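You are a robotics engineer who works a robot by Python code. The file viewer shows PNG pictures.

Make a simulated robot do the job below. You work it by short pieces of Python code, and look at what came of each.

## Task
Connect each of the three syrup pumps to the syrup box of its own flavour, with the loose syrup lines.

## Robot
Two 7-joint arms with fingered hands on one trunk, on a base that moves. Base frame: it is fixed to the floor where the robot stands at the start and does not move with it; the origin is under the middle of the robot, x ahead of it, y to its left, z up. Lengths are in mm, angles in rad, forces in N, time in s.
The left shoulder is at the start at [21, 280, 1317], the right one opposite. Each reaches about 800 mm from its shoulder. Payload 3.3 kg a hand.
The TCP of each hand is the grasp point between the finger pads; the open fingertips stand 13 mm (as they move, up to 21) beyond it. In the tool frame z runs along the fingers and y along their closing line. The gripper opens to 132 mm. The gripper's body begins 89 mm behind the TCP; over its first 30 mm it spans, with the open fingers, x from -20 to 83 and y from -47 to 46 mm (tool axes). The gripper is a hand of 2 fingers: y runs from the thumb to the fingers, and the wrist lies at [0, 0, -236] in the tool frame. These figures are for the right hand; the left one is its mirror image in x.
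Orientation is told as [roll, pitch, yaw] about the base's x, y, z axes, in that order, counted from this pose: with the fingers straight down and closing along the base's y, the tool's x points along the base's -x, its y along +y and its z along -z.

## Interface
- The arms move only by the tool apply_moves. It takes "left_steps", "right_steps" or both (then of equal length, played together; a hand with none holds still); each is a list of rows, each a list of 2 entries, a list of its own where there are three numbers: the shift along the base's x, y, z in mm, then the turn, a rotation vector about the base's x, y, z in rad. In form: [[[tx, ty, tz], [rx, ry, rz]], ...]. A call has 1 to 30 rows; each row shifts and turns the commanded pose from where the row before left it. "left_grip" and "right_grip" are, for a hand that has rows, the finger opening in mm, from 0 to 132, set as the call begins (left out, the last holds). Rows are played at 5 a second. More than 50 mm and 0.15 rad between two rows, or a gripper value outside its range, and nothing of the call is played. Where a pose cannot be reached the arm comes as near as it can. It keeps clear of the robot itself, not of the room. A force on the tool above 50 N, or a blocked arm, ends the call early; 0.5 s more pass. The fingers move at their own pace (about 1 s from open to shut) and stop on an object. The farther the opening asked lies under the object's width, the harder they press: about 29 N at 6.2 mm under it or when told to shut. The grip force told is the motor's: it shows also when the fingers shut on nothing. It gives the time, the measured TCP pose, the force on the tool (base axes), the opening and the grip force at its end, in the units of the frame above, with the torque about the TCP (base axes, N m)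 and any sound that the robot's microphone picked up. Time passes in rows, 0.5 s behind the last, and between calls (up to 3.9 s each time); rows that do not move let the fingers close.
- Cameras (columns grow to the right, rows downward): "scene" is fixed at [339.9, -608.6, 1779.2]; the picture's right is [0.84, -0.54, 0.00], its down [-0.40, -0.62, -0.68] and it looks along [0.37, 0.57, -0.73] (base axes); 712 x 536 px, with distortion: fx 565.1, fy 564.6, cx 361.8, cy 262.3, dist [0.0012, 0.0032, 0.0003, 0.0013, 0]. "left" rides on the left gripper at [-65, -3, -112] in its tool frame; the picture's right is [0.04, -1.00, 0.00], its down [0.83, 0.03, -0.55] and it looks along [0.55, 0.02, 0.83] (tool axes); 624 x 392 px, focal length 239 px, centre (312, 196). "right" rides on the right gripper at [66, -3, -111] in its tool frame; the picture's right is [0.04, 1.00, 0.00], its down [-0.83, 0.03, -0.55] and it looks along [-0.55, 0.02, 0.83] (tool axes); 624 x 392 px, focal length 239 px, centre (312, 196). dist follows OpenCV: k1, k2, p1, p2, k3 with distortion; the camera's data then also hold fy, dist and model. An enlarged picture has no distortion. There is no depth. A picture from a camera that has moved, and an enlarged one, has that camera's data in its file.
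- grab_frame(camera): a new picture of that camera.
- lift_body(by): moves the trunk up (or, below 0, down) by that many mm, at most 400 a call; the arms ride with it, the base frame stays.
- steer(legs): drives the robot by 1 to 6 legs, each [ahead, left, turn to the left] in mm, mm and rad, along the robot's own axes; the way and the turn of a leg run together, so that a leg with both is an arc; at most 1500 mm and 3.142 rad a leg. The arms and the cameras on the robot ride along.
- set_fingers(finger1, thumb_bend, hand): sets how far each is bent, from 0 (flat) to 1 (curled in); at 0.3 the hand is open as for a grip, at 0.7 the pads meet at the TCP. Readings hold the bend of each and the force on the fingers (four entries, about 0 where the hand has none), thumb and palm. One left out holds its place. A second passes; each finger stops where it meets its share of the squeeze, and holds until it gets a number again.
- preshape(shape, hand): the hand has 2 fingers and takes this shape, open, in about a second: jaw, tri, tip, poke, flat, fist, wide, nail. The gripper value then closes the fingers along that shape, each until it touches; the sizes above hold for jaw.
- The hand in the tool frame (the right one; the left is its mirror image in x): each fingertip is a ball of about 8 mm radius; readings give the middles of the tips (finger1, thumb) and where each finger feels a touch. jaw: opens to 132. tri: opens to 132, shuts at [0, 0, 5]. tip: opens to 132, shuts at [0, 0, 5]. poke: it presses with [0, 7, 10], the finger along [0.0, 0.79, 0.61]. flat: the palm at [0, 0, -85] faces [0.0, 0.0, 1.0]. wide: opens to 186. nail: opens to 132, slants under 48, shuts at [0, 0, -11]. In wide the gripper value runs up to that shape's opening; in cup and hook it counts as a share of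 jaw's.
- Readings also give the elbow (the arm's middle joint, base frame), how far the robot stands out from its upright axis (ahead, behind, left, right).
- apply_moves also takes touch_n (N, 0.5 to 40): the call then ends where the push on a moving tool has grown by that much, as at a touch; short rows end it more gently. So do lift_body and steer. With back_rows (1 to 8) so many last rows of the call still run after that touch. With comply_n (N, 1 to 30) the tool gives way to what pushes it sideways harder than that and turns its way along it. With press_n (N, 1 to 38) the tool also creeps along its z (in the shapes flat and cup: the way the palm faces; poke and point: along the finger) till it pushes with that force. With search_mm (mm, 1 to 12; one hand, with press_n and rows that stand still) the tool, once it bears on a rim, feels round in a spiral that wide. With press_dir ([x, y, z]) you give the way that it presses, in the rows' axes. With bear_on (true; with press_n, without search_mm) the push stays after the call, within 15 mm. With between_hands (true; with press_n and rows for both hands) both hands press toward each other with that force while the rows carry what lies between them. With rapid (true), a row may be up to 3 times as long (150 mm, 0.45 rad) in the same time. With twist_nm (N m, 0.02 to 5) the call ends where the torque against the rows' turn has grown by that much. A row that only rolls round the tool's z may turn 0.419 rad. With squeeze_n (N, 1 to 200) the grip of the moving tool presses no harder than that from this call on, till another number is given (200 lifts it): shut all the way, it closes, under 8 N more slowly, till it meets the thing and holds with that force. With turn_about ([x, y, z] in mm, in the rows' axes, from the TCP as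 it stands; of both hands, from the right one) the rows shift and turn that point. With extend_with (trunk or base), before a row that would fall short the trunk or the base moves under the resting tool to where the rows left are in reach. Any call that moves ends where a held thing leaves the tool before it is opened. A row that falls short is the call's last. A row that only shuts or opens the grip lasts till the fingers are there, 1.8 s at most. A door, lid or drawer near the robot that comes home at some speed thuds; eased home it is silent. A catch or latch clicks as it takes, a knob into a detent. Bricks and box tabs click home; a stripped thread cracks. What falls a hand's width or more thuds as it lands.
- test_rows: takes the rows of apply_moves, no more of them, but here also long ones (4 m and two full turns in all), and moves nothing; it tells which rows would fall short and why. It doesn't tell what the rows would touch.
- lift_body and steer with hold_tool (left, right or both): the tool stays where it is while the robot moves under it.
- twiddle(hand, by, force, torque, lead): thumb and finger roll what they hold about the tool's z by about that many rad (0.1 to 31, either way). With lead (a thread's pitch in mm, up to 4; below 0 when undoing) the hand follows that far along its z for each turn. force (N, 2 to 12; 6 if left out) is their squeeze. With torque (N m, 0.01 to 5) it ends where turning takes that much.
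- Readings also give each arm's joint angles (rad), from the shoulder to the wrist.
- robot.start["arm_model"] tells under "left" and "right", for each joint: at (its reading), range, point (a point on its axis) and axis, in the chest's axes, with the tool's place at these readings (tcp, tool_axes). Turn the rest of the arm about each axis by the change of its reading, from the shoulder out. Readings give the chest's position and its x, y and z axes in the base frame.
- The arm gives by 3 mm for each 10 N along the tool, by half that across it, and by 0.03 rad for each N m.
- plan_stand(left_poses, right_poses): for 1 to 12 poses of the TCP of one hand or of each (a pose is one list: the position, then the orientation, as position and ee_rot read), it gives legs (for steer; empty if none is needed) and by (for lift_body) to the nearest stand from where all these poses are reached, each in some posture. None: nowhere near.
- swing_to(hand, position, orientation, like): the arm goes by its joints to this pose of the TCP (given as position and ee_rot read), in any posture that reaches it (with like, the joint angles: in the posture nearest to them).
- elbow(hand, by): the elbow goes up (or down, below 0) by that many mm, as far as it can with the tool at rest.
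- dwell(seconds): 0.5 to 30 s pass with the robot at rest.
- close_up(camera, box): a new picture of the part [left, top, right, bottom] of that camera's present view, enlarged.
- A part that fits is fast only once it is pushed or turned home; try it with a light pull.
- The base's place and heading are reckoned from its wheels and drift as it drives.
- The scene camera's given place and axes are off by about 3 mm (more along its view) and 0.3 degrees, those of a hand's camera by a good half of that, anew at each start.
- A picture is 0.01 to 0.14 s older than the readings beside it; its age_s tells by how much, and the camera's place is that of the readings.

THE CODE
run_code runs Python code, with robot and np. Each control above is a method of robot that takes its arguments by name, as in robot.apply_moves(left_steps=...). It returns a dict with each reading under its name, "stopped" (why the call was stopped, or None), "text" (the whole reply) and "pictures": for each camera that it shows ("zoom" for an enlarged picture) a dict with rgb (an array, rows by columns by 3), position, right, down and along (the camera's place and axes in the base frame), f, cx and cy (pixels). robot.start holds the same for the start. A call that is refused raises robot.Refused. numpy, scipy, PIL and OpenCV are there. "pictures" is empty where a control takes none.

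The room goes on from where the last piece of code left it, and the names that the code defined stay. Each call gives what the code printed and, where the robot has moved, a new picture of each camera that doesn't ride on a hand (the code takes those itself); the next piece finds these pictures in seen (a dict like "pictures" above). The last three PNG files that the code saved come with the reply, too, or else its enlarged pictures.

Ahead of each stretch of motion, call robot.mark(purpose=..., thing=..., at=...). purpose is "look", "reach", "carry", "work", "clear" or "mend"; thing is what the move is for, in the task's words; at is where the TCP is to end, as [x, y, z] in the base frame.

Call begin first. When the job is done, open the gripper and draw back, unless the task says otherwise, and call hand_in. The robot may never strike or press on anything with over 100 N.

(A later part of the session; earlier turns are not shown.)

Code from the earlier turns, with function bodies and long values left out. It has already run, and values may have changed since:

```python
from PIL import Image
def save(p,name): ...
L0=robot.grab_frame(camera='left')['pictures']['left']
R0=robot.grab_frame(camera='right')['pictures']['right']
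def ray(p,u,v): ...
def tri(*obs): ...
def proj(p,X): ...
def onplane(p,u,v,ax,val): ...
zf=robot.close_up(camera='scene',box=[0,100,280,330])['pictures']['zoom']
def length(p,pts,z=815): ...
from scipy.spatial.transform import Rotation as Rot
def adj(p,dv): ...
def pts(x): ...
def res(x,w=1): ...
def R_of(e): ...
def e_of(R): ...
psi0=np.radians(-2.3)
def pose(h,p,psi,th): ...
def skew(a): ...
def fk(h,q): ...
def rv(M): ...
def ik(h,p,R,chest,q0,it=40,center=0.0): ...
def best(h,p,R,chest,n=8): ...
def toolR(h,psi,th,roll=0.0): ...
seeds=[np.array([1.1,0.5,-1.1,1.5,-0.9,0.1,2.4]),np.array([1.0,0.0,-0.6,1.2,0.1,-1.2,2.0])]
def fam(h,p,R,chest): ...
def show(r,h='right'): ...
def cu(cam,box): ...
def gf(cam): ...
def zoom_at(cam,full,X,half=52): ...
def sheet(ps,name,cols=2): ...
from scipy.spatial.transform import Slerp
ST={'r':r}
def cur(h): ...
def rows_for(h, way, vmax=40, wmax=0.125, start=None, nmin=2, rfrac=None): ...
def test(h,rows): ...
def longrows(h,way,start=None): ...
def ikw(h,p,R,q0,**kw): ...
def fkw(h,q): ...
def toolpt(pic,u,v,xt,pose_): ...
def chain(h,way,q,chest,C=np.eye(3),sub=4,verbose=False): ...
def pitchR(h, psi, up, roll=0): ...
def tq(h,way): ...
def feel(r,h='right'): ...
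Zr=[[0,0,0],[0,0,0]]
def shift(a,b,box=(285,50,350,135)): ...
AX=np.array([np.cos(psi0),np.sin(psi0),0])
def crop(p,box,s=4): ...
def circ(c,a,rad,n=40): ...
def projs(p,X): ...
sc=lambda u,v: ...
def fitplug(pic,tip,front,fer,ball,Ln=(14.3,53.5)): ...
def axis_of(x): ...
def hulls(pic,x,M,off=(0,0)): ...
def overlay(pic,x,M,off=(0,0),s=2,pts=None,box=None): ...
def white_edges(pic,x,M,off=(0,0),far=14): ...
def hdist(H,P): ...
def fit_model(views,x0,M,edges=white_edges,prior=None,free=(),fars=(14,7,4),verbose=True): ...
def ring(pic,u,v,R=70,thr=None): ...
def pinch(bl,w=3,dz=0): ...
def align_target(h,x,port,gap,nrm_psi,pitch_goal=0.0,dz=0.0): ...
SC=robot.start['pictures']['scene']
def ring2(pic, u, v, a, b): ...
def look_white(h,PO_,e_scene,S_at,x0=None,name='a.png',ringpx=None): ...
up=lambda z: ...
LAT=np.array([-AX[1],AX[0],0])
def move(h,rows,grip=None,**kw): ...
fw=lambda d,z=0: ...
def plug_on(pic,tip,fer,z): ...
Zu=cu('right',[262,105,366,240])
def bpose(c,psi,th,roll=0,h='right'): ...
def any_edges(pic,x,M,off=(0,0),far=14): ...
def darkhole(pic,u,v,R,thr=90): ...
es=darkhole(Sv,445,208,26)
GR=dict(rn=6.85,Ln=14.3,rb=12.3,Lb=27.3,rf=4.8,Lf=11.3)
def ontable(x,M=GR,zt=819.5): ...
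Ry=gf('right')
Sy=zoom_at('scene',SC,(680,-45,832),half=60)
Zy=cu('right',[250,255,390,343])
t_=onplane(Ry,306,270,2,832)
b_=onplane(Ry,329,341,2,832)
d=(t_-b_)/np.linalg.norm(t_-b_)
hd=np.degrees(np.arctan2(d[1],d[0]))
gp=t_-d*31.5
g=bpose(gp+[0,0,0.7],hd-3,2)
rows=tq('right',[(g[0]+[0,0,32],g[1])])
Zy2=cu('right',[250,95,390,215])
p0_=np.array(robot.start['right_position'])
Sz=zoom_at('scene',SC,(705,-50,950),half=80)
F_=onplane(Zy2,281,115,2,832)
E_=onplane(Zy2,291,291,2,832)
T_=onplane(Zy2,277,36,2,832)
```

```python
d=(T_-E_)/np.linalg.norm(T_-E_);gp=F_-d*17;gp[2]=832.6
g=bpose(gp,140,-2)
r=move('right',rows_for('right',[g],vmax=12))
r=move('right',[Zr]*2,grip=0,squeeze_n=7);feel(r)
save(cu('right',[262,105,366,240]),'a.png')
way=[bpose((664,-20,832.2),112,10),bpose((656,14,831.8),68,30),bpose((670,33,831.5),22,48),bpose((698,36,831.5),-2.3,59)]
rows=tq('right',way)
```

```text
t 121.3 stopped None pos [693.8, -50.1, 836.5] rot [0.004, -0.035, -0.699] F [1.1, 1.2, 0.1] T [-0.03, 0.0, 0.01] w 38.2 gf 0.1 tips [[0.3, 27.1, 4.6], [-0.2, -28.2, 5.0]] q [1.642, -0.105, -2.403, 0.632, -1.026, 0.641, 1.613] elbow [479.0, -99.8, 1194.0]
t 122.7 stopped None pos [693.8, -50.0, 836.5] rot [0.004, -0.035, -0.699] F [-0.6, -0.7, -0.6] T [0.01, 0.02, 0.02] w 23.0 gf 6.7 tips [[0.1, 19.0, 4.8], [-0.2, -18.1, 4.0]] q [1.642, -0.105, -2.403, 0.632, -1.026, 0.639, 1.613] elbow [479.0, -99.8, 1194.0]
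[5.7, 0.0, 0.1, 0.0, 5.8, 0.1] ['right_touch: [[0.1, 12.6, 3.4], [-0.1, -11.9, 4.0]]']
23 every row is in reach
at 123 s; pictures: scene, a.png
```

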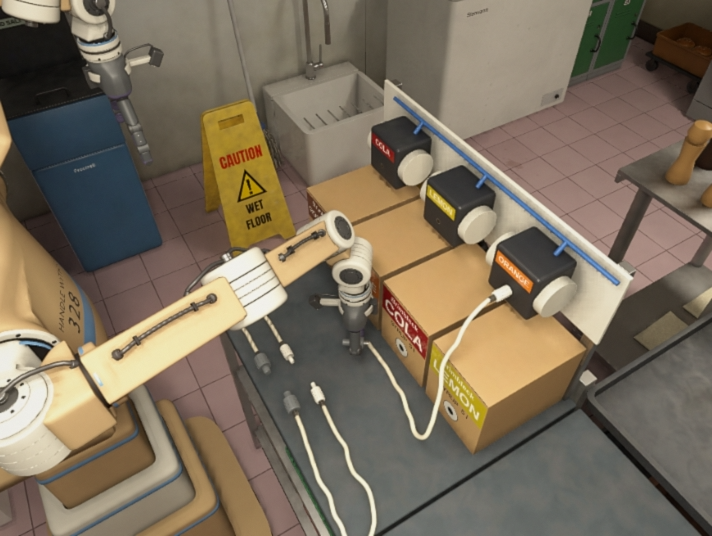

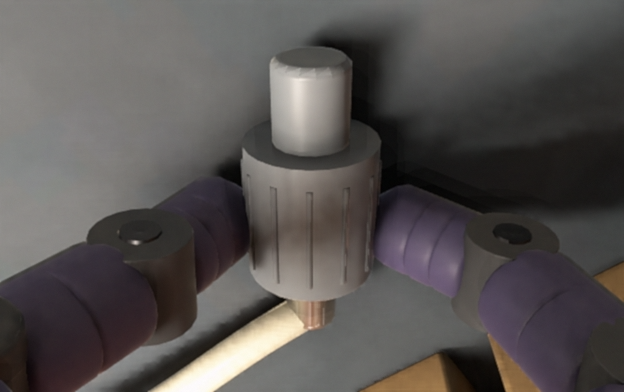

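```python
Zu2=cu('right',[262,105,366,240])
def camframe(pic,h='right'):
    # tool pose that goes with a hand picture
    s=1 if h=='right' else -1
    C=np.array([pic['right'],pic['down'],pic['along']]).T
    R=C@CT[h][1].T;return pic['position']-R@CT[h][0],R
CT={}
for h,pic in(('right',R0),('left',L0)):
    p=np.array(robot.start[h+'_position']);R=R_of(robot.start[h+'_ee_rot']);C=np.array([pic['right'],pic['down'],pic['along']]).T
    CT[h]=(np.array([66,-3,-111.]) if h=='right' else np.array([-65,-3,-112.]),R.T@C);print(R.T@(pic['position']-p))
ims=[]
for pic,tp,hdg in((Zu,(317,73),132),(Zu2,(311,58),141)):
    p,R=camframe(pic);bl=p+R@np.array([0,0,4.4])
    x0=np.r_[onplane(pic,*tp,2,bl[2]),np.radians(hdg),0]
    x,_,E=fit_model([(pic,(0,0))],x0,GR,edges=any_edges,prior=lambda x:np.r_[300*x[4]],fars=(6,4,3))
    a=axis_of(x);v=bl-x[:3];print('along',v@a,'ball above axis',(v-(v@a)*a)[2]);ims.append(overlay(pic,x,GR,s=2,pts=E[0][0],box=(200,20,420,360)))
sheet(ims,'a.png')
```

```text
[  66.52   -1.61 -108.17]
[ -66.28   -2.29 -113.44]
tip [662.76 -14.15 834.77] yaw,pitch [132.46  -0.06] med res 0.46 168 {}
along -28.385192301511502 ball above axis -1.7327685672604511
tip [669.63 -30.04 834.03] yaw,pitch [142.78  -1.71] med res 0.63 182 {}
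along -31.45683651984559 ball above axis -2.289948147739156
at 123 s; pictures: a.png
```

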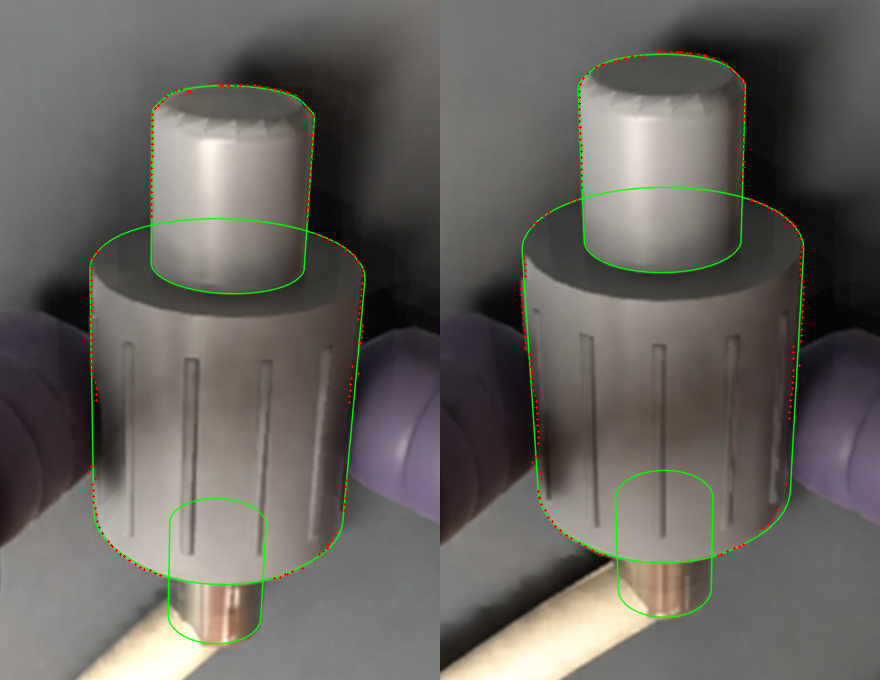

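```python
r=move('right',[up(0.7),up(0.7)],grip=28)
r=move('right',[Zr],grip=0,squeeze_n=7);feel(r)
robot.mark(purpose='carry',thing='grey plug of the rear line to the orange box',at=[694,36,835])
way=[bpose((664,-20,833.0),112,10),bpose((656,14,832.5),68,30),bpose((670,33,832.2),22,48),bpose((698,36,832.0),-2.3,60)]
rows=tq('right',way)
r=move('right',rows);feel(r)
Rv_=gf('right');Zv=cu('right',[262,105,366,240]);Zw=zoom_at('right',Rv_,(750,34,862));Sv=zoom_at('scene',SC,(715,36,845),half=60)
sheet([Zv,Zw,Rv_],'a.png');save(Sv,'b.png')
```

```text
t 123.8 stopped None pos [694.3, -49.9, 836.3] rot [0.004, -0.035, -0.699] F [0.2, -0.3, 0.5] T [0.0, -0.02, -0.04] w 26.5 gf 0.1 tips [[-0.3, 21.0, 4.6], [0.6, -20.2, 4.1]] q [1.648, -0.096, -2.389, 0.649, -1.031, 0.625, 1.613] elbow [480.7, -99.5, 1194.2]
t 124.5 stopped None pos [694.7, -50.2, 836.7] rot [0.004, -0.035, -0.699] F [-0.4, -0.4, 0.9] T [-0.01, -0.03, 0.0] w 23.7 gf 6.6 tips [[-0.9, 18.7, 4.0], [-0.4, -18.5, 4.0]] q [1.648, -0.098, -2.393, 0.646, -1.031, 0.63, 1.611] elbow [480.7, -99.5, 1194.2]
[2.9, 0.1, 0.1, 0.0, 2.7, 0.0] ['right_touch: [[-0.1, 13.3, 4.1], [0.0, -11.9, 3.6]]']
23 every row is in reach
t 129.6 stopped None pos [690.9, 34.9, 837.1] rot [-0.02, 1.036, 3.088] F [-1.1, -0.1, 3.9] T [-0.04, -0.01, 0.03] w 21.3 gf 7.4 tips [[0.2, 17.8, 5.5], [-0.2, -15.8, 4.2]] q [0.897, 0.258, -1.724, 1.566, 0.771, -1.281, 2.574] elbow [405.4, -194.9, 1012.3]
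[6.0, 0.1, 0.1, 0.0, 6.2, 0.0] ['right_touch: [[0.4, 12.9, 4.6], [-0.1, -11.6, 4.0]]']
at 130 s; pictures: scene, a.png, b.png
```

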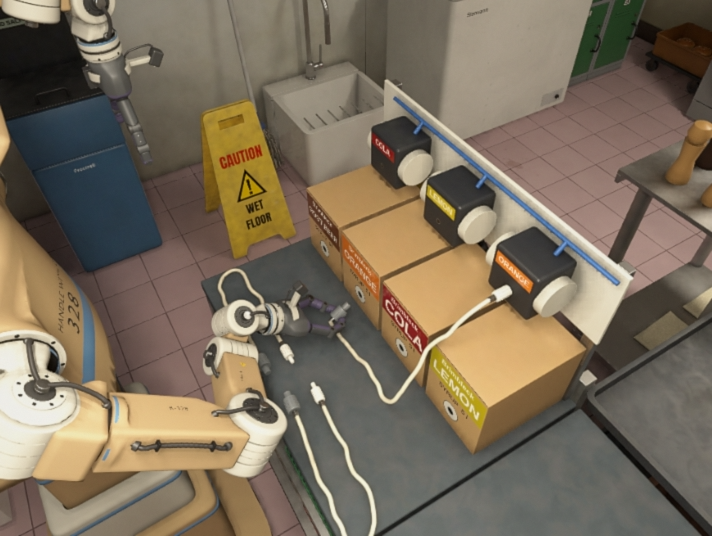

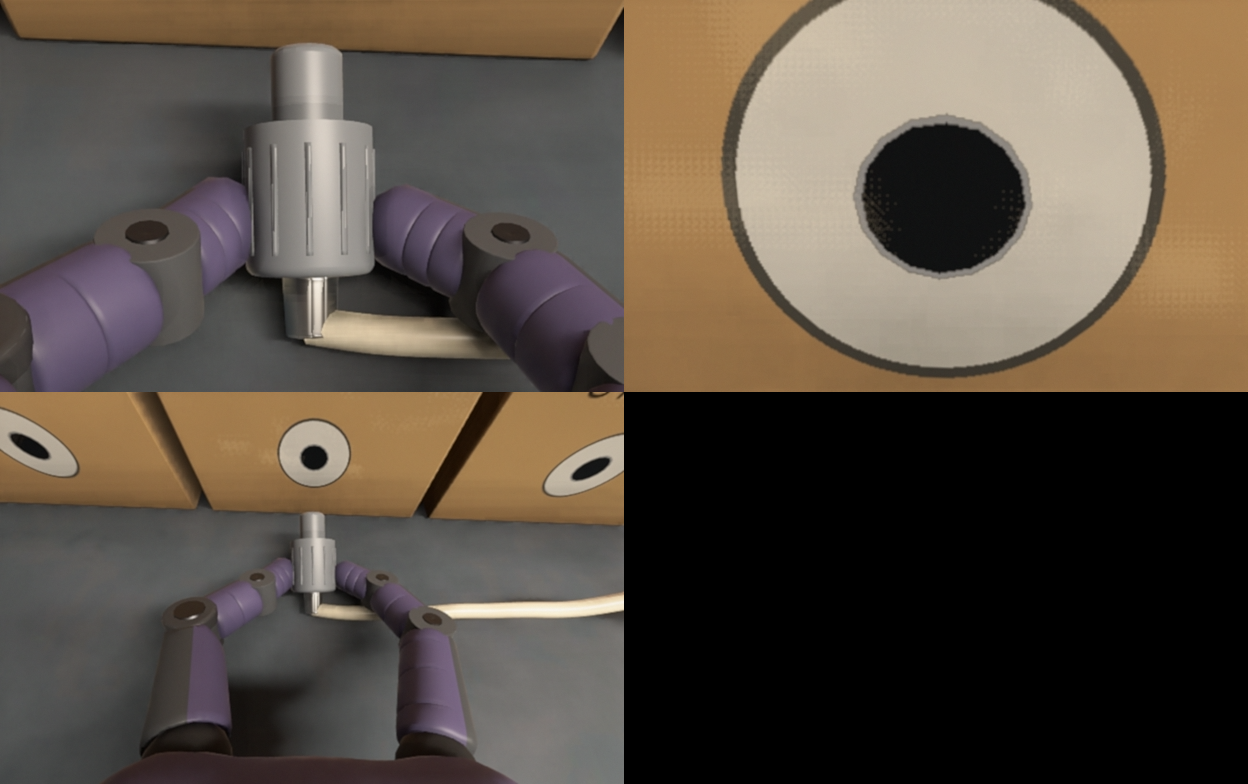

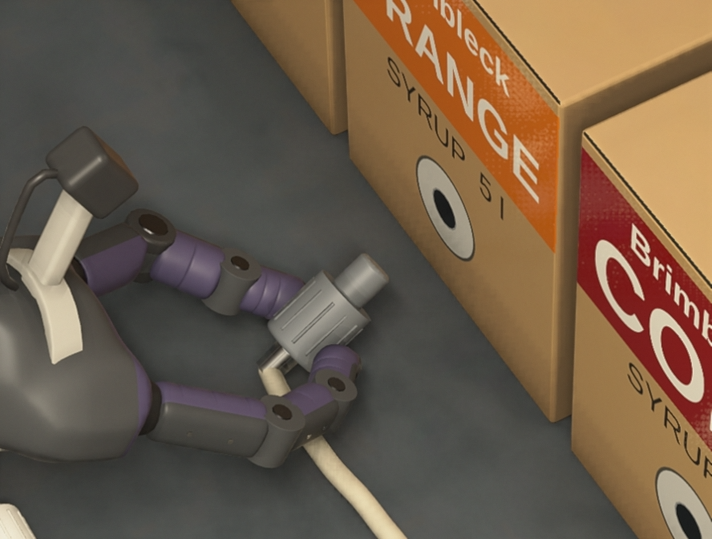

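```python
GR=dict(rn=6.95,Ln=14.5,rb=12.45,Lb=27.6,rf=4.8,Lf=11.4)
def fit_held(pic,M,edges,tp,yaw,pitch,h='right',w=0.0,fars=(10,6,4)):
    p,R=camframe(pic,h);bl=p+R@np.array([0,0,4.4])
    o,dv=ray(pic,*tp);a0=axis_of([0,0,0,yaw,pitch]);X=bl+a0*30;X=o+dv*((X-o)@dv)
    x,_,E=fit_model([(pic,(0,0))],np.r_[X,yaw,pitch],M,edges=edges,fars=fars,prior=(pinch(bl,w) if w else None))
    a=axis_of(x);v=bl-x[:3];off=v-(v@a)*a;print('pinch along',round(v@a,1),'ball off axis',off)
    return x,E,bl
xg,E,bl=fit_held(Zv,GR,any_edges,(307,48),-0.03,0.47)
eb2=darkhole(Zw,319,197,95);print(eb2)
f1=onplane(Rv_,213,510-392,2,819.5);f2=onplane(Rv_,414,517-392,2,819.5);print(f1,f2)
print(onplane(Zw,*eb2[0],0,(f1[0]+f2[0])/2))
Image.fromarray(overlay(Zv,xg,GR,s=3,pts=E[0][0],box=(200,20,420,360))).save('a.png')
```

```text
tip [721.84  34.77 848.05] yaw,pitch [ 0.86 28.56] med res 0.41 159 {}
pinch along -31.4 ball off axis [-0.03  0.2   0.06]
((318.6659240722656, 197.2784423828125), (147.6223602294922, 160.73582458496094), 94.2080307006836)
[752.16 103.27 819.5 ] [746.85 -39.11 819.5 ]
[749.5   33.41 862.13]
at 130 s; pictures: a.png
```

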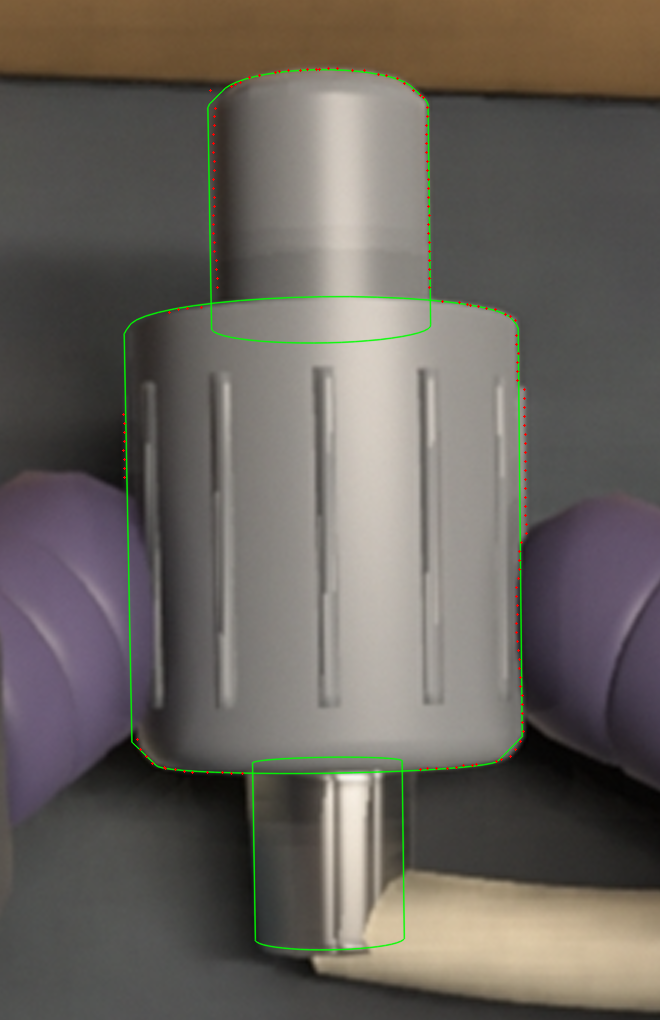

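```python
BO=np.array([749.5,33.4,862.1])
def target_for(h,pic,x,port,gap,pitch_goal=0,dz=0):
    p,R=camframe(pic,h);a=axis_of(x);n=AX;g=n*np.cos(pitch_goal)+np.array([0,0,np.sin(pitch_goal)])
    # turn about the vertical, then about the closing line
    dR=Rot.from_rotvec(LAT*(x[4]-pitch_goal)).as_matrix()@Rot.from_rotvec([0,0,psi0-x[3]]).as_matrix()
    return port-n*gap+[0,0,dz]-dR@(x[:3]-p),dR@R
pt,Rt=target_for('right',Zv,xg,BO,9,np.radians(3));print(pt,e_of(Rt))
p,R=cur('right');Rm=Slerp([0,1],Rot.from_matrix([R,Rt]))(0.4).as_matrix()
rows=rows_for('right',[((p+pt)/2+[-3,0,2],Rm),(pt,Rt)],vmax=10,wmax=0.08)
test('right',rows+[fw(25)])
robot.mark(purpose='carry',thing='grey plug of the rear line to the orange box',at=list(map(float,pt)))
r=move('right',rows,grip=0,squeeze_n=29);feel(r)
Rv_=gf('right');Zv=cu('right',[262,80,366,240]);Zw=zoom_at('right',Rv_,BO);Sv=zoom_at('scene',SC,(715,36,845),half=60)
sheet([Zv,Zw,Rv_],'a.png');save(Sv,'b.png')
```

```text
[706.74  35.48 864.17] [0.01 0.59 3.06]
8 every row is in reach
right fingertips at the last pose, as now bent (base frame): [[736.0, 17.0, 859.0], [738.0, 51.0, 859.0]]
t 131.9 stopped None pos [710.1, 36.3, 862.6] rot [0.024, 0.601, 3.064] F [-0.8, -0.1, 0.1] T [-0.01, -0.01, 0.0] w 20.3 gf 29.2 tips [[-0.1, 16.6, 3.5], [0.0, -14.7, 3.9]] q [0.7, -0.016, -0.798, 1.443, 0.236, -1.553, 2.194] elbow [385.7, -120.5, 985.0]
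[26.1, 0.0, 0.0, 0.0, 25.9, 0.0] ['right_touch: [[0.4, 12.5, 3.8], [0.9, -11.5, 4.0]]']
at 132 s; pictures: scene, a.png, b.png
```

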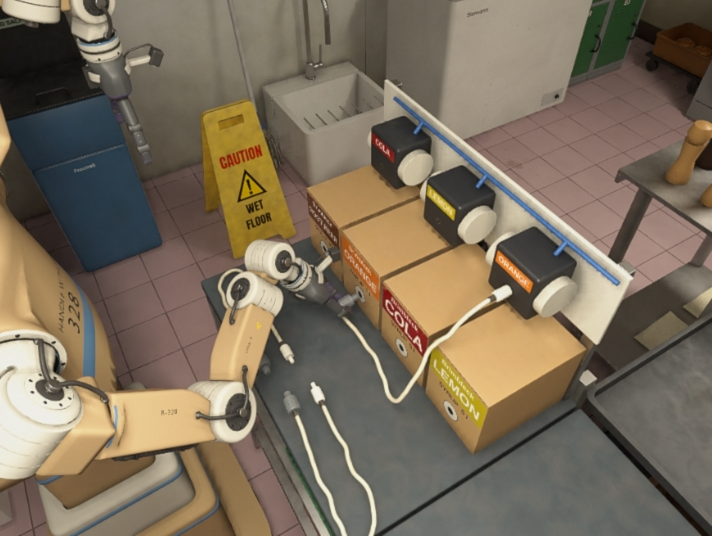

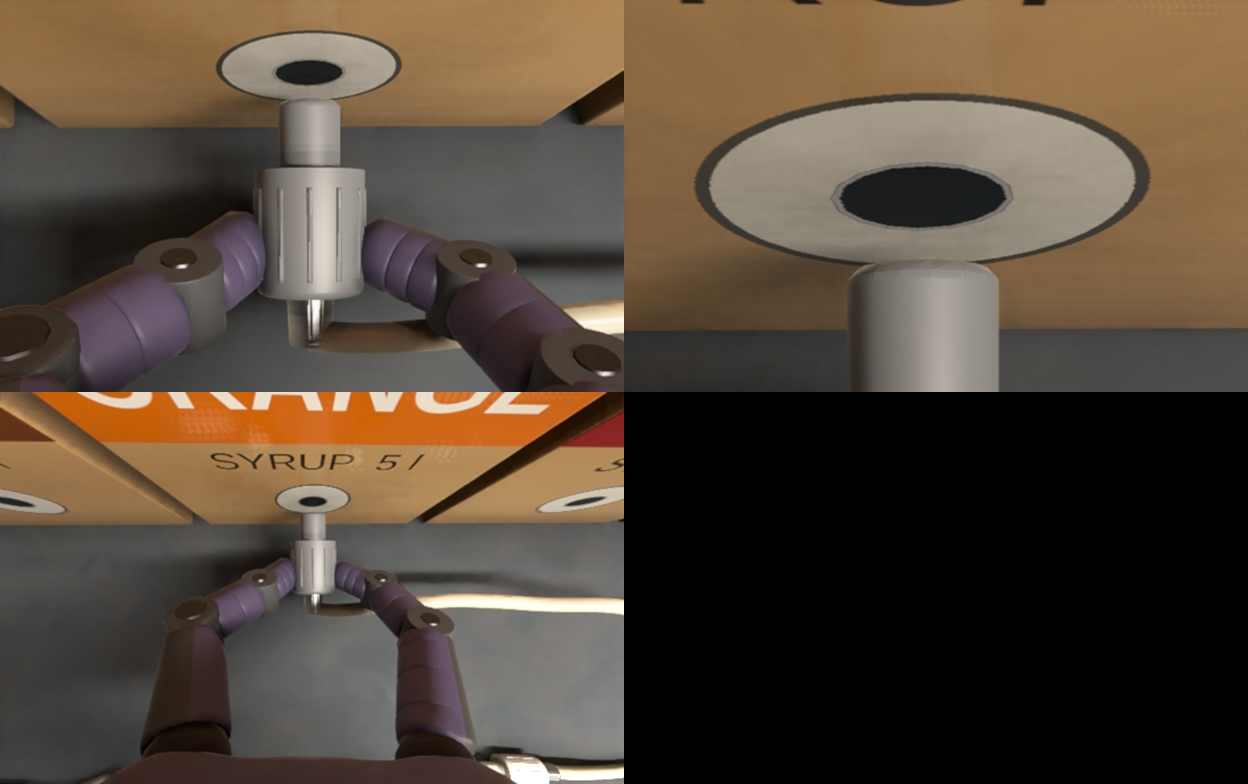

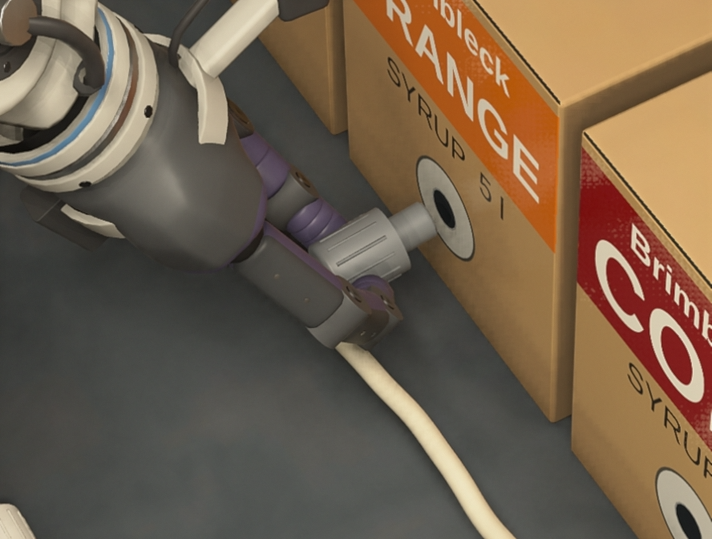

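```python
def disc(pic,u,v):
    rgb=pic['rgb'].astype(int);m=((rgb[...,2]>0.72*rgb[...,0])&(rgb.mean(2)>125)).astype(np.uint8)
    return m
eb3=darkhole(Zw,299,197,95,thr=70);print(eb3)
def hole_by_size(pic,e,D):
    o,dv=ray(pic,*e[0]);z=D*pic['f']/max(e[1]);return o+dv*z/(dv@pic['along'])
Dh=14.4
BO3=hole_by_size(Zw,eb3,Dh);print('by size',BO3,'by plane x',onplane(Zw,*eb3[0],0,BO[0]),'by z',onplane(Zw,*eb3[0],2,BO[2]))
xg,E,bl=fit_held(Zv,GR,any_edges,(310,103),-0.04,0.22,fars=(6,4,3))
xg1,E,bl=fit_held(Zv,GR,any_edges,(310,103),-0.04,0.22,w=3,fars=(6,4,3))
BOh=onplane(Zw,*eb3[0],2,BO[2]);offB=np.array(es[0])-proj(Sv,BOh)
xg2,_,E2=fit_model([(Zv,(0,0)),(Sv,offB)],xg1,GR,edges=any_edges,fars=(6,4,3))
for x in(xg,xg1,xg2):print('tip->port',BOh-x[:3])
sheet([overlay(Zv,xg1,GR,s=3,pts=E[0][0],box=(200,20,420,360)),overlay(Sv,xg2,GR,offB,s=4,pts=E2[1][0],box=(290,150,490,310))],'a.png')
```

```text
((297.9224548339844, 196.43307495117188), (59.86763381958008, 163.2419891357422), 88.85199737548828)
by size [748.7   34.55 863.94] by plane x [749.5   34.41 861.8 ] by z [749.39  34.43 862.1 ]
tip [742.78  34.95 863.16] yaw,pitch [-2.4  13.06] med res 0.78 136 {}
pinch along -31.4 ball off axis [-0.22  0.34  1.02]
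tip [742.7  35.  863.6] yaw,pitch [-2.43 12.74] med res 0.79 144 {}
pinch along -31.4 ball off axis [-0.08  0.27  0.42]
tip [742.79  34.75 861.08] yaw,pitch [-2.63  9.42] med res 1.12 208 {}
tip->port [ 6.61 -0.53 -1.06]
tip->port [ 6.69 -0.58 -1.5 ]
tip->port [ 6.59 -0.33  1.02]
at 132 s; pictures: a.png
```

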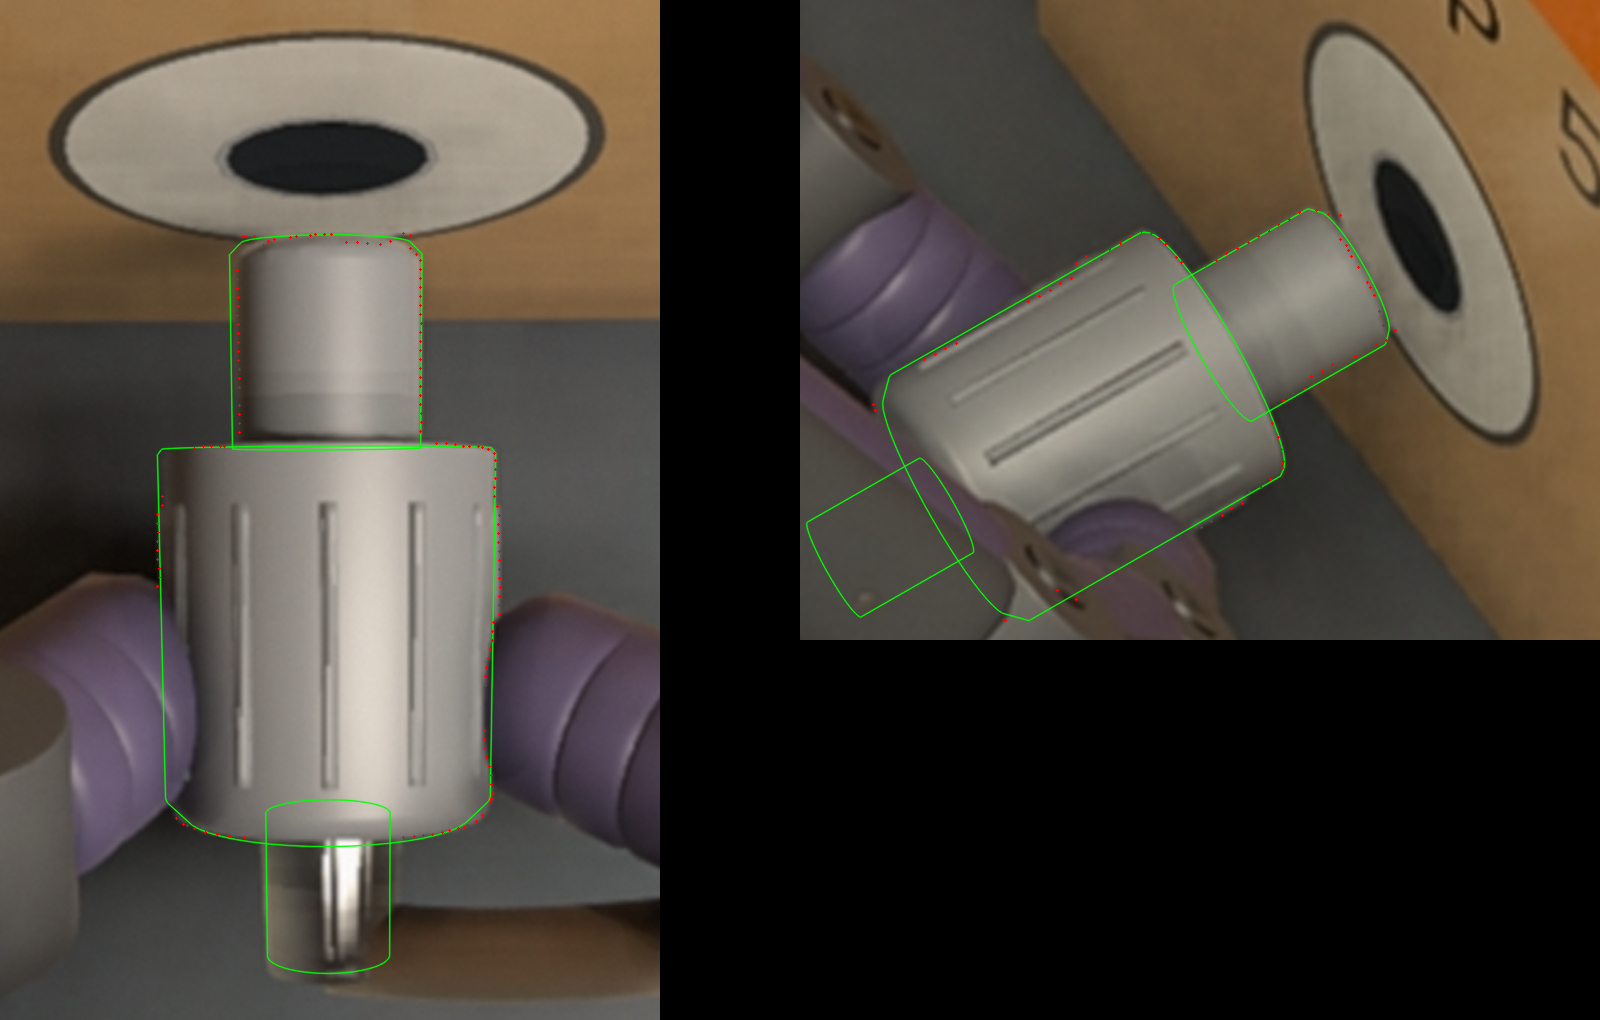

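```python
robot.mark(purpose='work',thing='grey plug into the orange box',at=[730,35,866])
r=move('right',[fw(3.5,-0.2),fw(3.5,0),fw(3,0.2),fw(2,0.4)],touch_n=5);feel(r)
Zv=cu('right',[262,80,366,240]);Sv=zoom_at('scene',SC,(715,36,845),half=60)
sheet([Zv,crop(Sv,(330,150,490,280),3)],'a.png')
```

```text
t 133.7 stopped stopped in row 4 (right hand): the force on the tool changed by as much as was asked; the commanded pose now lies on the row's line, as far along as the tool got pos [720.8, 35.8, 863.0] rot [0.024, 0.601, 3.066] F [-2.0, -0.1, 0.8] T [0.01, 0.02, 0.02] w 20.3 gf 29.0 tips [[-0.1, 16.6, 3.5], [0.0, -14.7, 3.9]] q [0.716, -0.035, -0.77, 1.391, 0.225, -1.525, 2.176] elbow [388.4, -119.9, 988.5]
>> ["stopped in row 4 (right hand): the force on the tool changed by as much as was asked; the commanded pose now lies on the row's line, as far along as the tool got"]
[26.3, 0.1, 0.0, 0.0, 26.6, 0.1] ['right_touch: [[0.6, 13.0, 4.4], [0.1, -11.5, 3.8]]']
at 134 s; pictures: scene, a.png
```

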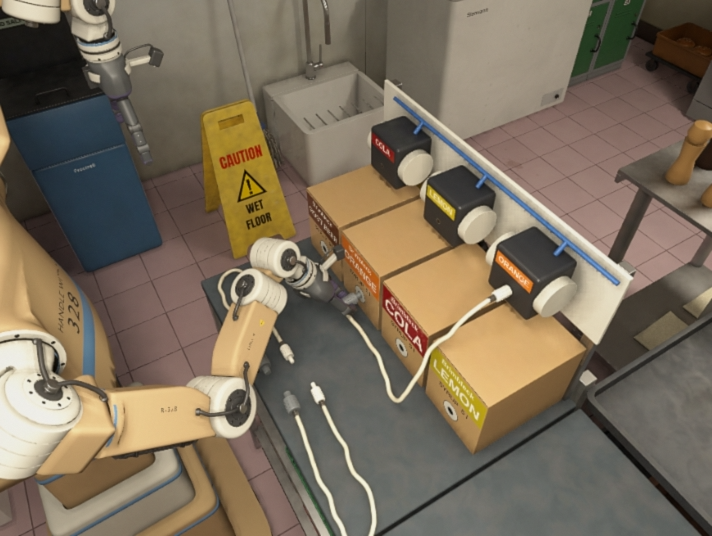

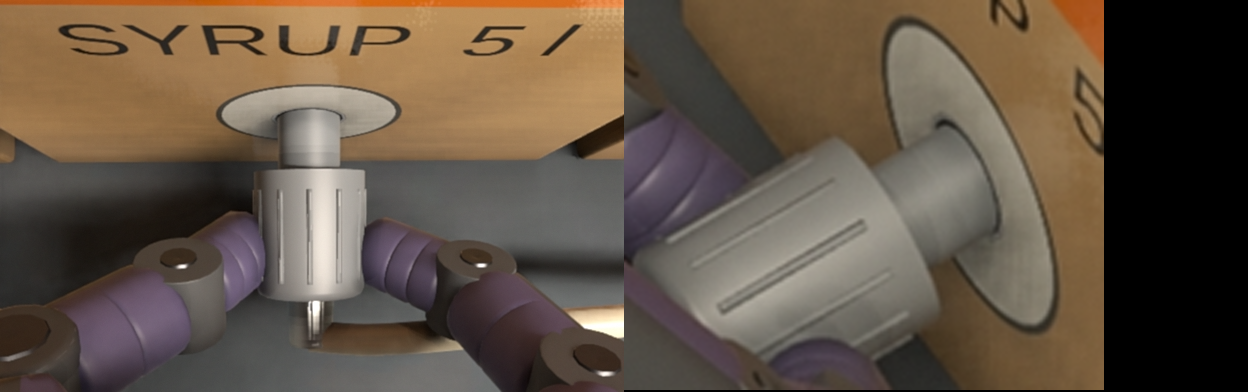

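```python
r=move('right',[fw(0.8,2.4),fw(1.2,2.4),fw(2,1.5),fw(3,0),fw(3,-0.5),fw(3,-0.3),fw(2.5)],touch_n=17);feel(r)
Zv=cu('right',[262,80,366,240]);Sv=zoom_at('scene',SC,(715,36,845),half=60)
sheet([Zv,crop(Sv,(330,150,490,280),3)],'a.png')
```

```text
t 135.9 stopped stopped in row 7 (right hand): the force on the tool changed by as much as was asked; the commanded pose now lies on the row's line, as far along as the tool got pos [730.4, 36.4, 866.6] rot [0.023, 0.59, 3.064] F [-2.0, -0.6, -0.9] T [-0.03, 0.03, -0.02] w 20.4 gf 29.0 tips [[-0.1, 16.6, 3.5], [0.0, -15.6, 2.8]] q [0.74, -0.061, -0.733, 1.34, 0.216, -1.518, 2.152] elbow [394.0, -111.7, 994.8]
>> ["stopped in row 7 (right hand): the force on the tool changed by as much as was asked; the commanded pose now lies on the row's line, as far along as the tool got"]
[27.8, 0.1, 0.0, 0.1, 27.3, 0.1] ['right_touch: [[0.4, 13.4, 4.4], [0.1, -12.6, 4.0]]']
at 136 s; pictures: scene, a.png
```

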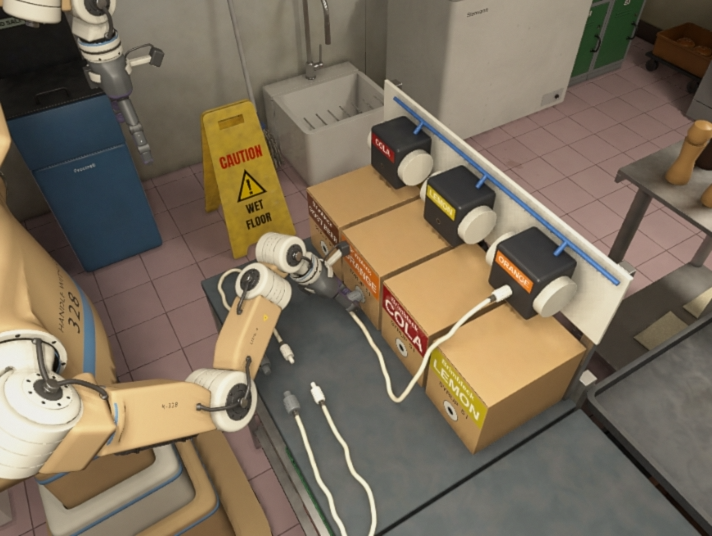

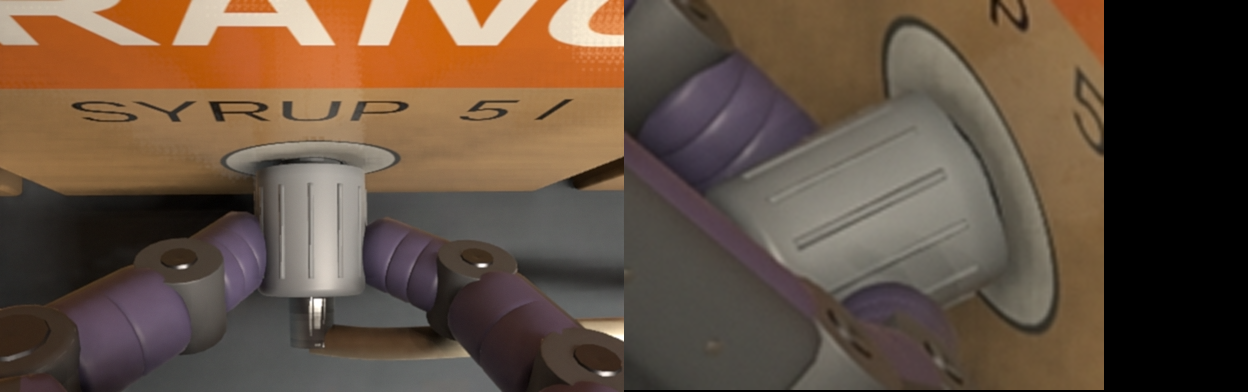

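```python
r=move('right',[fw(2.5),fw(2.5),fw(2),fw(1.5),fw(1)],touch_n=27);feel(r)
Zv=cu('right',[262,80,366,240]);Sv=zoom_at('scene',SC,(715,36,845),half=60)
sheet([Zv,crop(Sv,(330,150,490,280),3)],'a.png')
```

```text
t 137.1 stopped None pos [732.7, 36.2, 867.9] rot [0.027, 0.591, 3.067] F [-18.6, -1.0, -0.2] T [-0.02, 0.1, -0.01] w 20.5 gf 29.1 tips [[0.2, 17.8, 4.0], [0.0, -15.6, 2.8]] q [0.752, -0.073, -0.723, 1.304, 0.213, -1.503, 2.145] elbow [394.5, -111.0, 997.5]
>> ['heard: snap']
[29.1, 0.0, 0.1, 0.0, 28.3, 0.0] ['right_touch: [[0.1, 12.5, 4.0], [0.4, -12.5, 3.3]]']
at 137 s; pictures: scene, a.png
```

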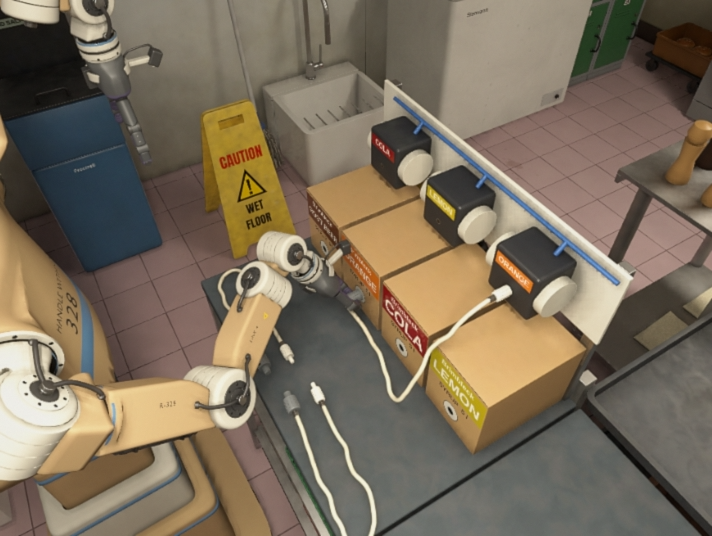

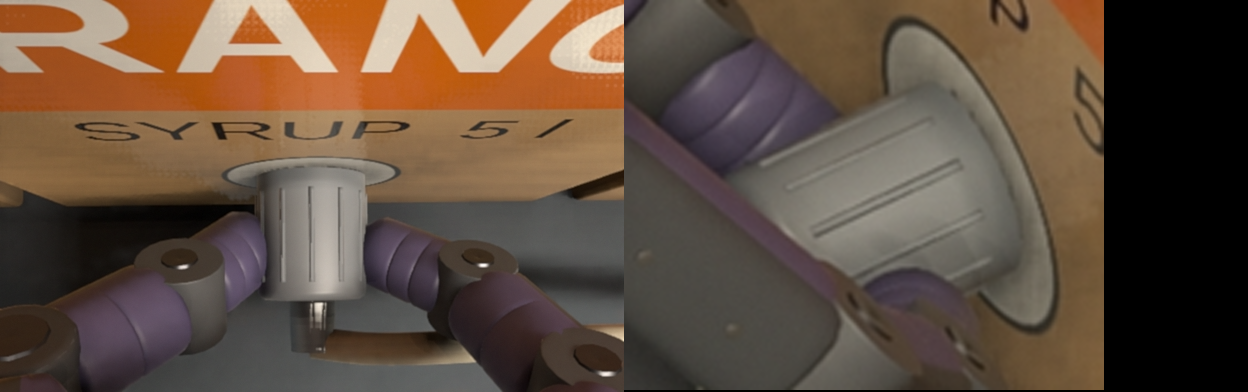

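```python
r=move('right',[fw(-5),fw(-3.5),Zr]);feel(r)
Zv=cu('right',[262,80,366,240]);save(Zv,'a.png')
way=[bpose((690,30,905),0,42),bpose((620,-60,985),30,60),bpose((560,-170,1000),70,63)]
rows=[Zr,Zr]+tq('right',way)
```

```text
t 138.0 stopped None pos [731.8, 35.9, 867.7] rot [0.024, 0.597, 3.064] F [1.0, -0.2, -1.2] T [-0.05, 0.05, -0.02] w 20.6 gf 29.3 tips [[-0.2, 16.6, 4.2], [0.0, -15.6, 2.8]] q [0.742, -0.059, -0.74, 1.34, 0.225, -1.511, 2.15] elbow [396.3, -113.6, 994.5]
[27.4, 0.0, 0.0, 0.0, 27.4, 0.0] ['right_touch: [[0.1, 12.7, 4.5], [0.1, -11.6, 4.0]]']
13 right hand would fall short: row 8, 9, 10, 11, 12, 13 (row 8: the arm would meet the robot's body; short by 14.0 mm and 0.087 rad; another posture of the arm reaches the last pose; with extend_with the robot looks for a place from
at 138 s; pictures: scene, a.png
```

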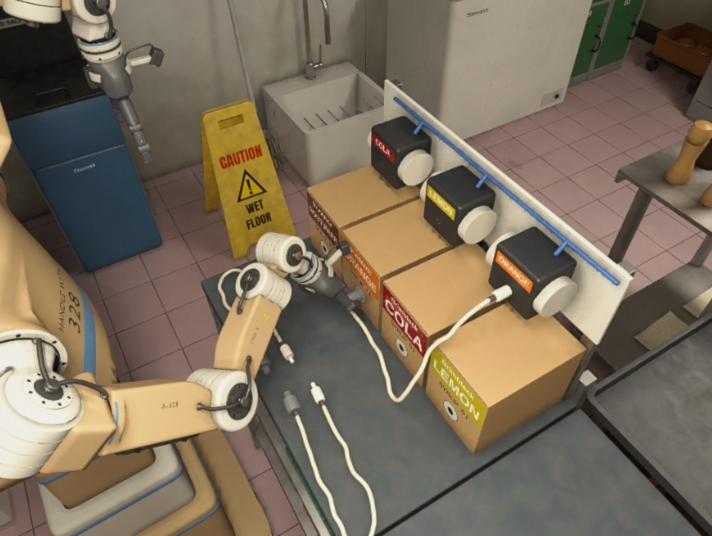

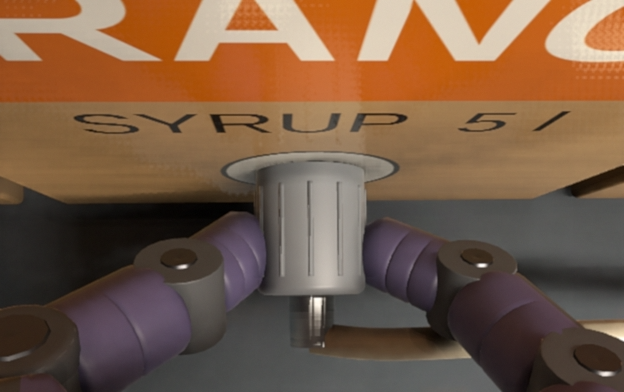

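```python
r=move('right',[fw(-2),Zr]);feel(r)
Zv=cu('right',[262,80,366,240]);save(Zv,'a.png')
for way in ([bpose((690,30,905),5,42),bpose((645,-30,950),50,55),bpose((590,-130,970),85,62)],[bpose((690,30,905),10,40),bpose((630,-50,940),65,50),bpose((575,-150,960),88,62)]):
    rows=[Zr,Zr]+tq('right',way)
```

```text
t 138.4 stopped None pos [731.6, 35.8, 867.8] rot [0.024, 0.599, 3.064] F [3.9, -0.6, -1.5] T [-0.03, 0.05, 0.02] w 20.5 gf 28.9 tips [[-0.2, 16.6, 4.2], [0.0, -15.6, 2.8]] q [0.74, -0.058, -0.742, 1.346, 0.227, -1.513, 2.15] elbow [391.9, -111.9, 992.7]
[26.9, 0.0, 0.0, 0.1, 27.0, 0.0] ['right_touch: [[-0.3, 12.7, 3.3], [0.3, -12.1, 3.4]]']
15 right hand would fall short: row 5, 6, 7, 8, 9, 10, 11, 12, 13, 14, 15 (row 5: the arm would meet the robot's body; short by 6.0 mm and 0.052 rad; another posture of the arm reaches the last pose; with extend_with the robot looks 
15 right hand would fall short: row 5, 7, 10, 11, 12, 13, 14, 15 (row 5: the arm would meet the robot's body; short by 10.0 mm and 0.105 rad; another posture of the arm reaches the last pose; with extend_with the robot looks for a pl
at 138 s; pictures: scene, a.png
```

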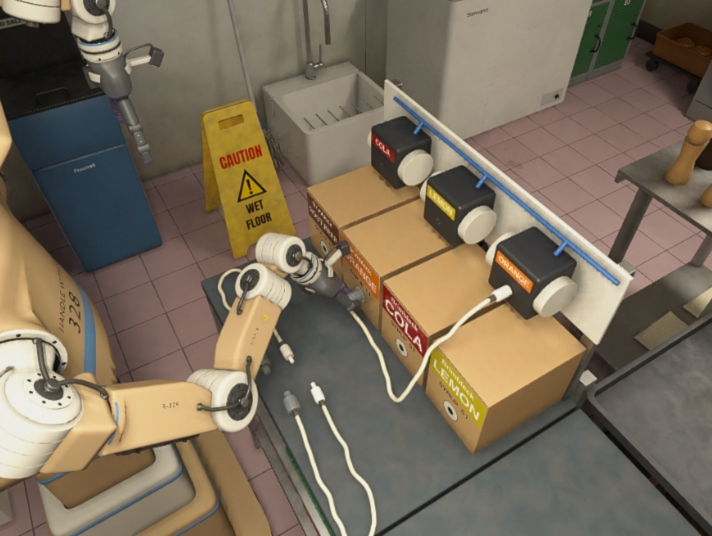

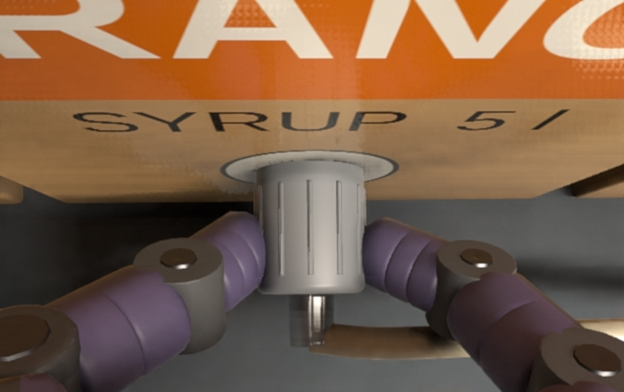

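```python
cands={'a':[bpose((690,30,900),-2,45),bpose((670,-60,940),10,60),bpose((620,-170,960),60,62)],
'b':[bpose((695,32,890),-2,50),bpose((665,-20,905),15,65),bpose((620,-110,920),65,65),bpose((580,-170,940),88,63)],
'c':[bpose((690,30,900),-2,45),bpose((680,-100,990),0,60),bpose((660,-200,1020),20,65)],
'd':[bpose((695,32,885),0,55),bpose((660,0,885),30,65),bpose((620,-70,900),80,62),bpose((580,-170,940),88,63)]}
for k,way in cands.items():
    print(k,end=' ');tq('right',way)
```

```text
a 13 every row is in reach
b 17 every row is in reach
c 10 every row is in reach
d 19 every row is in reach
at 138 s; pictures: scene
```

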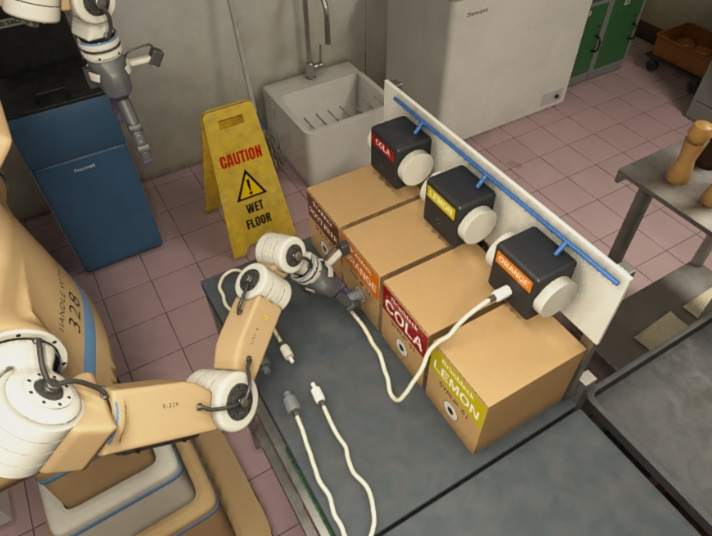

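```python
robot.mark(purpose='clear',thing='grey plug in the orange box',at=[577,-174,945])
way=[bpose((700,33,895),-2,48),bpose((660,-20,912),15,65),bpose((618,-110,925),65,65),bpose((577,-170,943),88,63)]
rows=[Zr,Zr]+tq('right',way)
r=move('right',rows,grip=38)
Rb1=gf('right');save(Rb1,'a.png')
ZC1=zoom_at('right',Rb1,(548,-98,829),half=80);save(ZC1,'b.png')
# plan for the left hand from a stand 130 mm to the right
r_=ST['r'];ch=np.array(r_['chest position'])+[0,-130,0];C=np.array(r_['chest axes']).T
def ikc(h,pose_,q0,ch=ch,C=C,**kw): return ik(h,C.T@(pose_[0]-ch),C.T@pose_[1],np.zeros(3),q0,**kw)
def fkc(h,q,ch=ch,C=C):
    p,R,P,A=fk(h,np.array(q));return C@p+ch,C@R,P@C.T+ch
for nm,ps_ in(('pre',bpose((570,60,900),-94,63,h='left')),('grasp',bpose((568,18,829),-94,63,h='left')),('mid',bpose((690,90,1040),-40,85,h='left')),('pump',bpose((830,146,1066),-2.3,80,h='left')),('in',bpose((860,144,1076),-2.3,55,h='left'))):
    q,ep,er=ikc('left',ps_,seeds[0],center=0.3);print(nm,q,round(ep,1),round(er,2),fkc('left',q)[2][3].round())
    if nm=='pre':qpre=q
q0=np.array(r_['left_joint angles'])
for s in np.linspace(0,1,7):
    p,R,P=fkc('left',q0+(qpre-q0)*s);print(round(s,2),p.round(),'z',R[:,2],'elbow',P[3].round(),'wrist',P[5].round())
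```

```text
17 every row is in reach
t 143.9 stopped None pos [576.0, -177.1, 946.7] rot [0.005, 1.098, -1.599] F [0.9, 0.1, -0.3] T [-0.01, 0.04, -0.01] w 38.0 gf 0.1 tips [[0.0, 27.7, 5.0], [0.0, -27.0, 5.1]] q [1.436, 1.089, -1.663, 1.257, -0.951, 1.059, 1.99] elbow [345.1, -394.5, 1171.7]
pre [ 0.99  0.62 -1.1   1.44 -0.97  0.44  2.19] 0.0 0.0 [ 403.  430. 1069.]
grasp [ 0.9   0.44 -1.13  1.19 -0.93  0.4   2.01] 0.0 0.0 [ 408.  380. 1034.]
mid [ 0.37  0.35 -0.29  1.99 -0.58 -0.46  2.29] 0.0 0.0 [307. 373. 950.]
pump [ 0.76  0.13 -0.73  1.57  0.5  -0.89  1.83] 0.0 0.0 [400. 300. 999.]
in [ 1.06 -0.07 -0.38  1.23  0.01 -1.31  1.92] 0.0 0.0 [ 452.  250. 1076.]
0.0 [ 458.  176. 1214.] z [ 0.  0. -1.] elbow [ 303.  331. 1465.] wrist [ 458.  176. 1451.]
0.17 [ 482.  135. 1164.] z [-0.12 -0.16 -0.98] elbow [ 372.  347. 1419.] wrist [ 511.  173. 1395.]
0.33 [ 498.   95. 1117.] z [-0.24 -0.35 -0.91] elbow [ 422.  363. 1356.] wrist [ 554.  177. 1332.]
0.5 [ 513.   62. 1074.] z [-0.3  -0.54 -0.79] elbow [ 452.  379. 1283.] wrist [ 585.  189. 1260.]
0.67 [ 533.   42. 1030.] z [-0.3  -0.71 -0.64] elbow [ 457.  396. 1206.] wrist [ 603.  209. 1181.]
0.83 [555.  41. 975.] z [-0.21 -0.83 -0.51] elbow [ 440.  413. 1132.] wrist [ 605.  238. 1096.]
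1.0 [571.  64. 902.] z [-0.06 -0.89 -0.45] elbow [ 403.  430. 1069.] wrist [ 585.  274. 1009.]
at 144 s; pictures: scene, a.png, b.png
```

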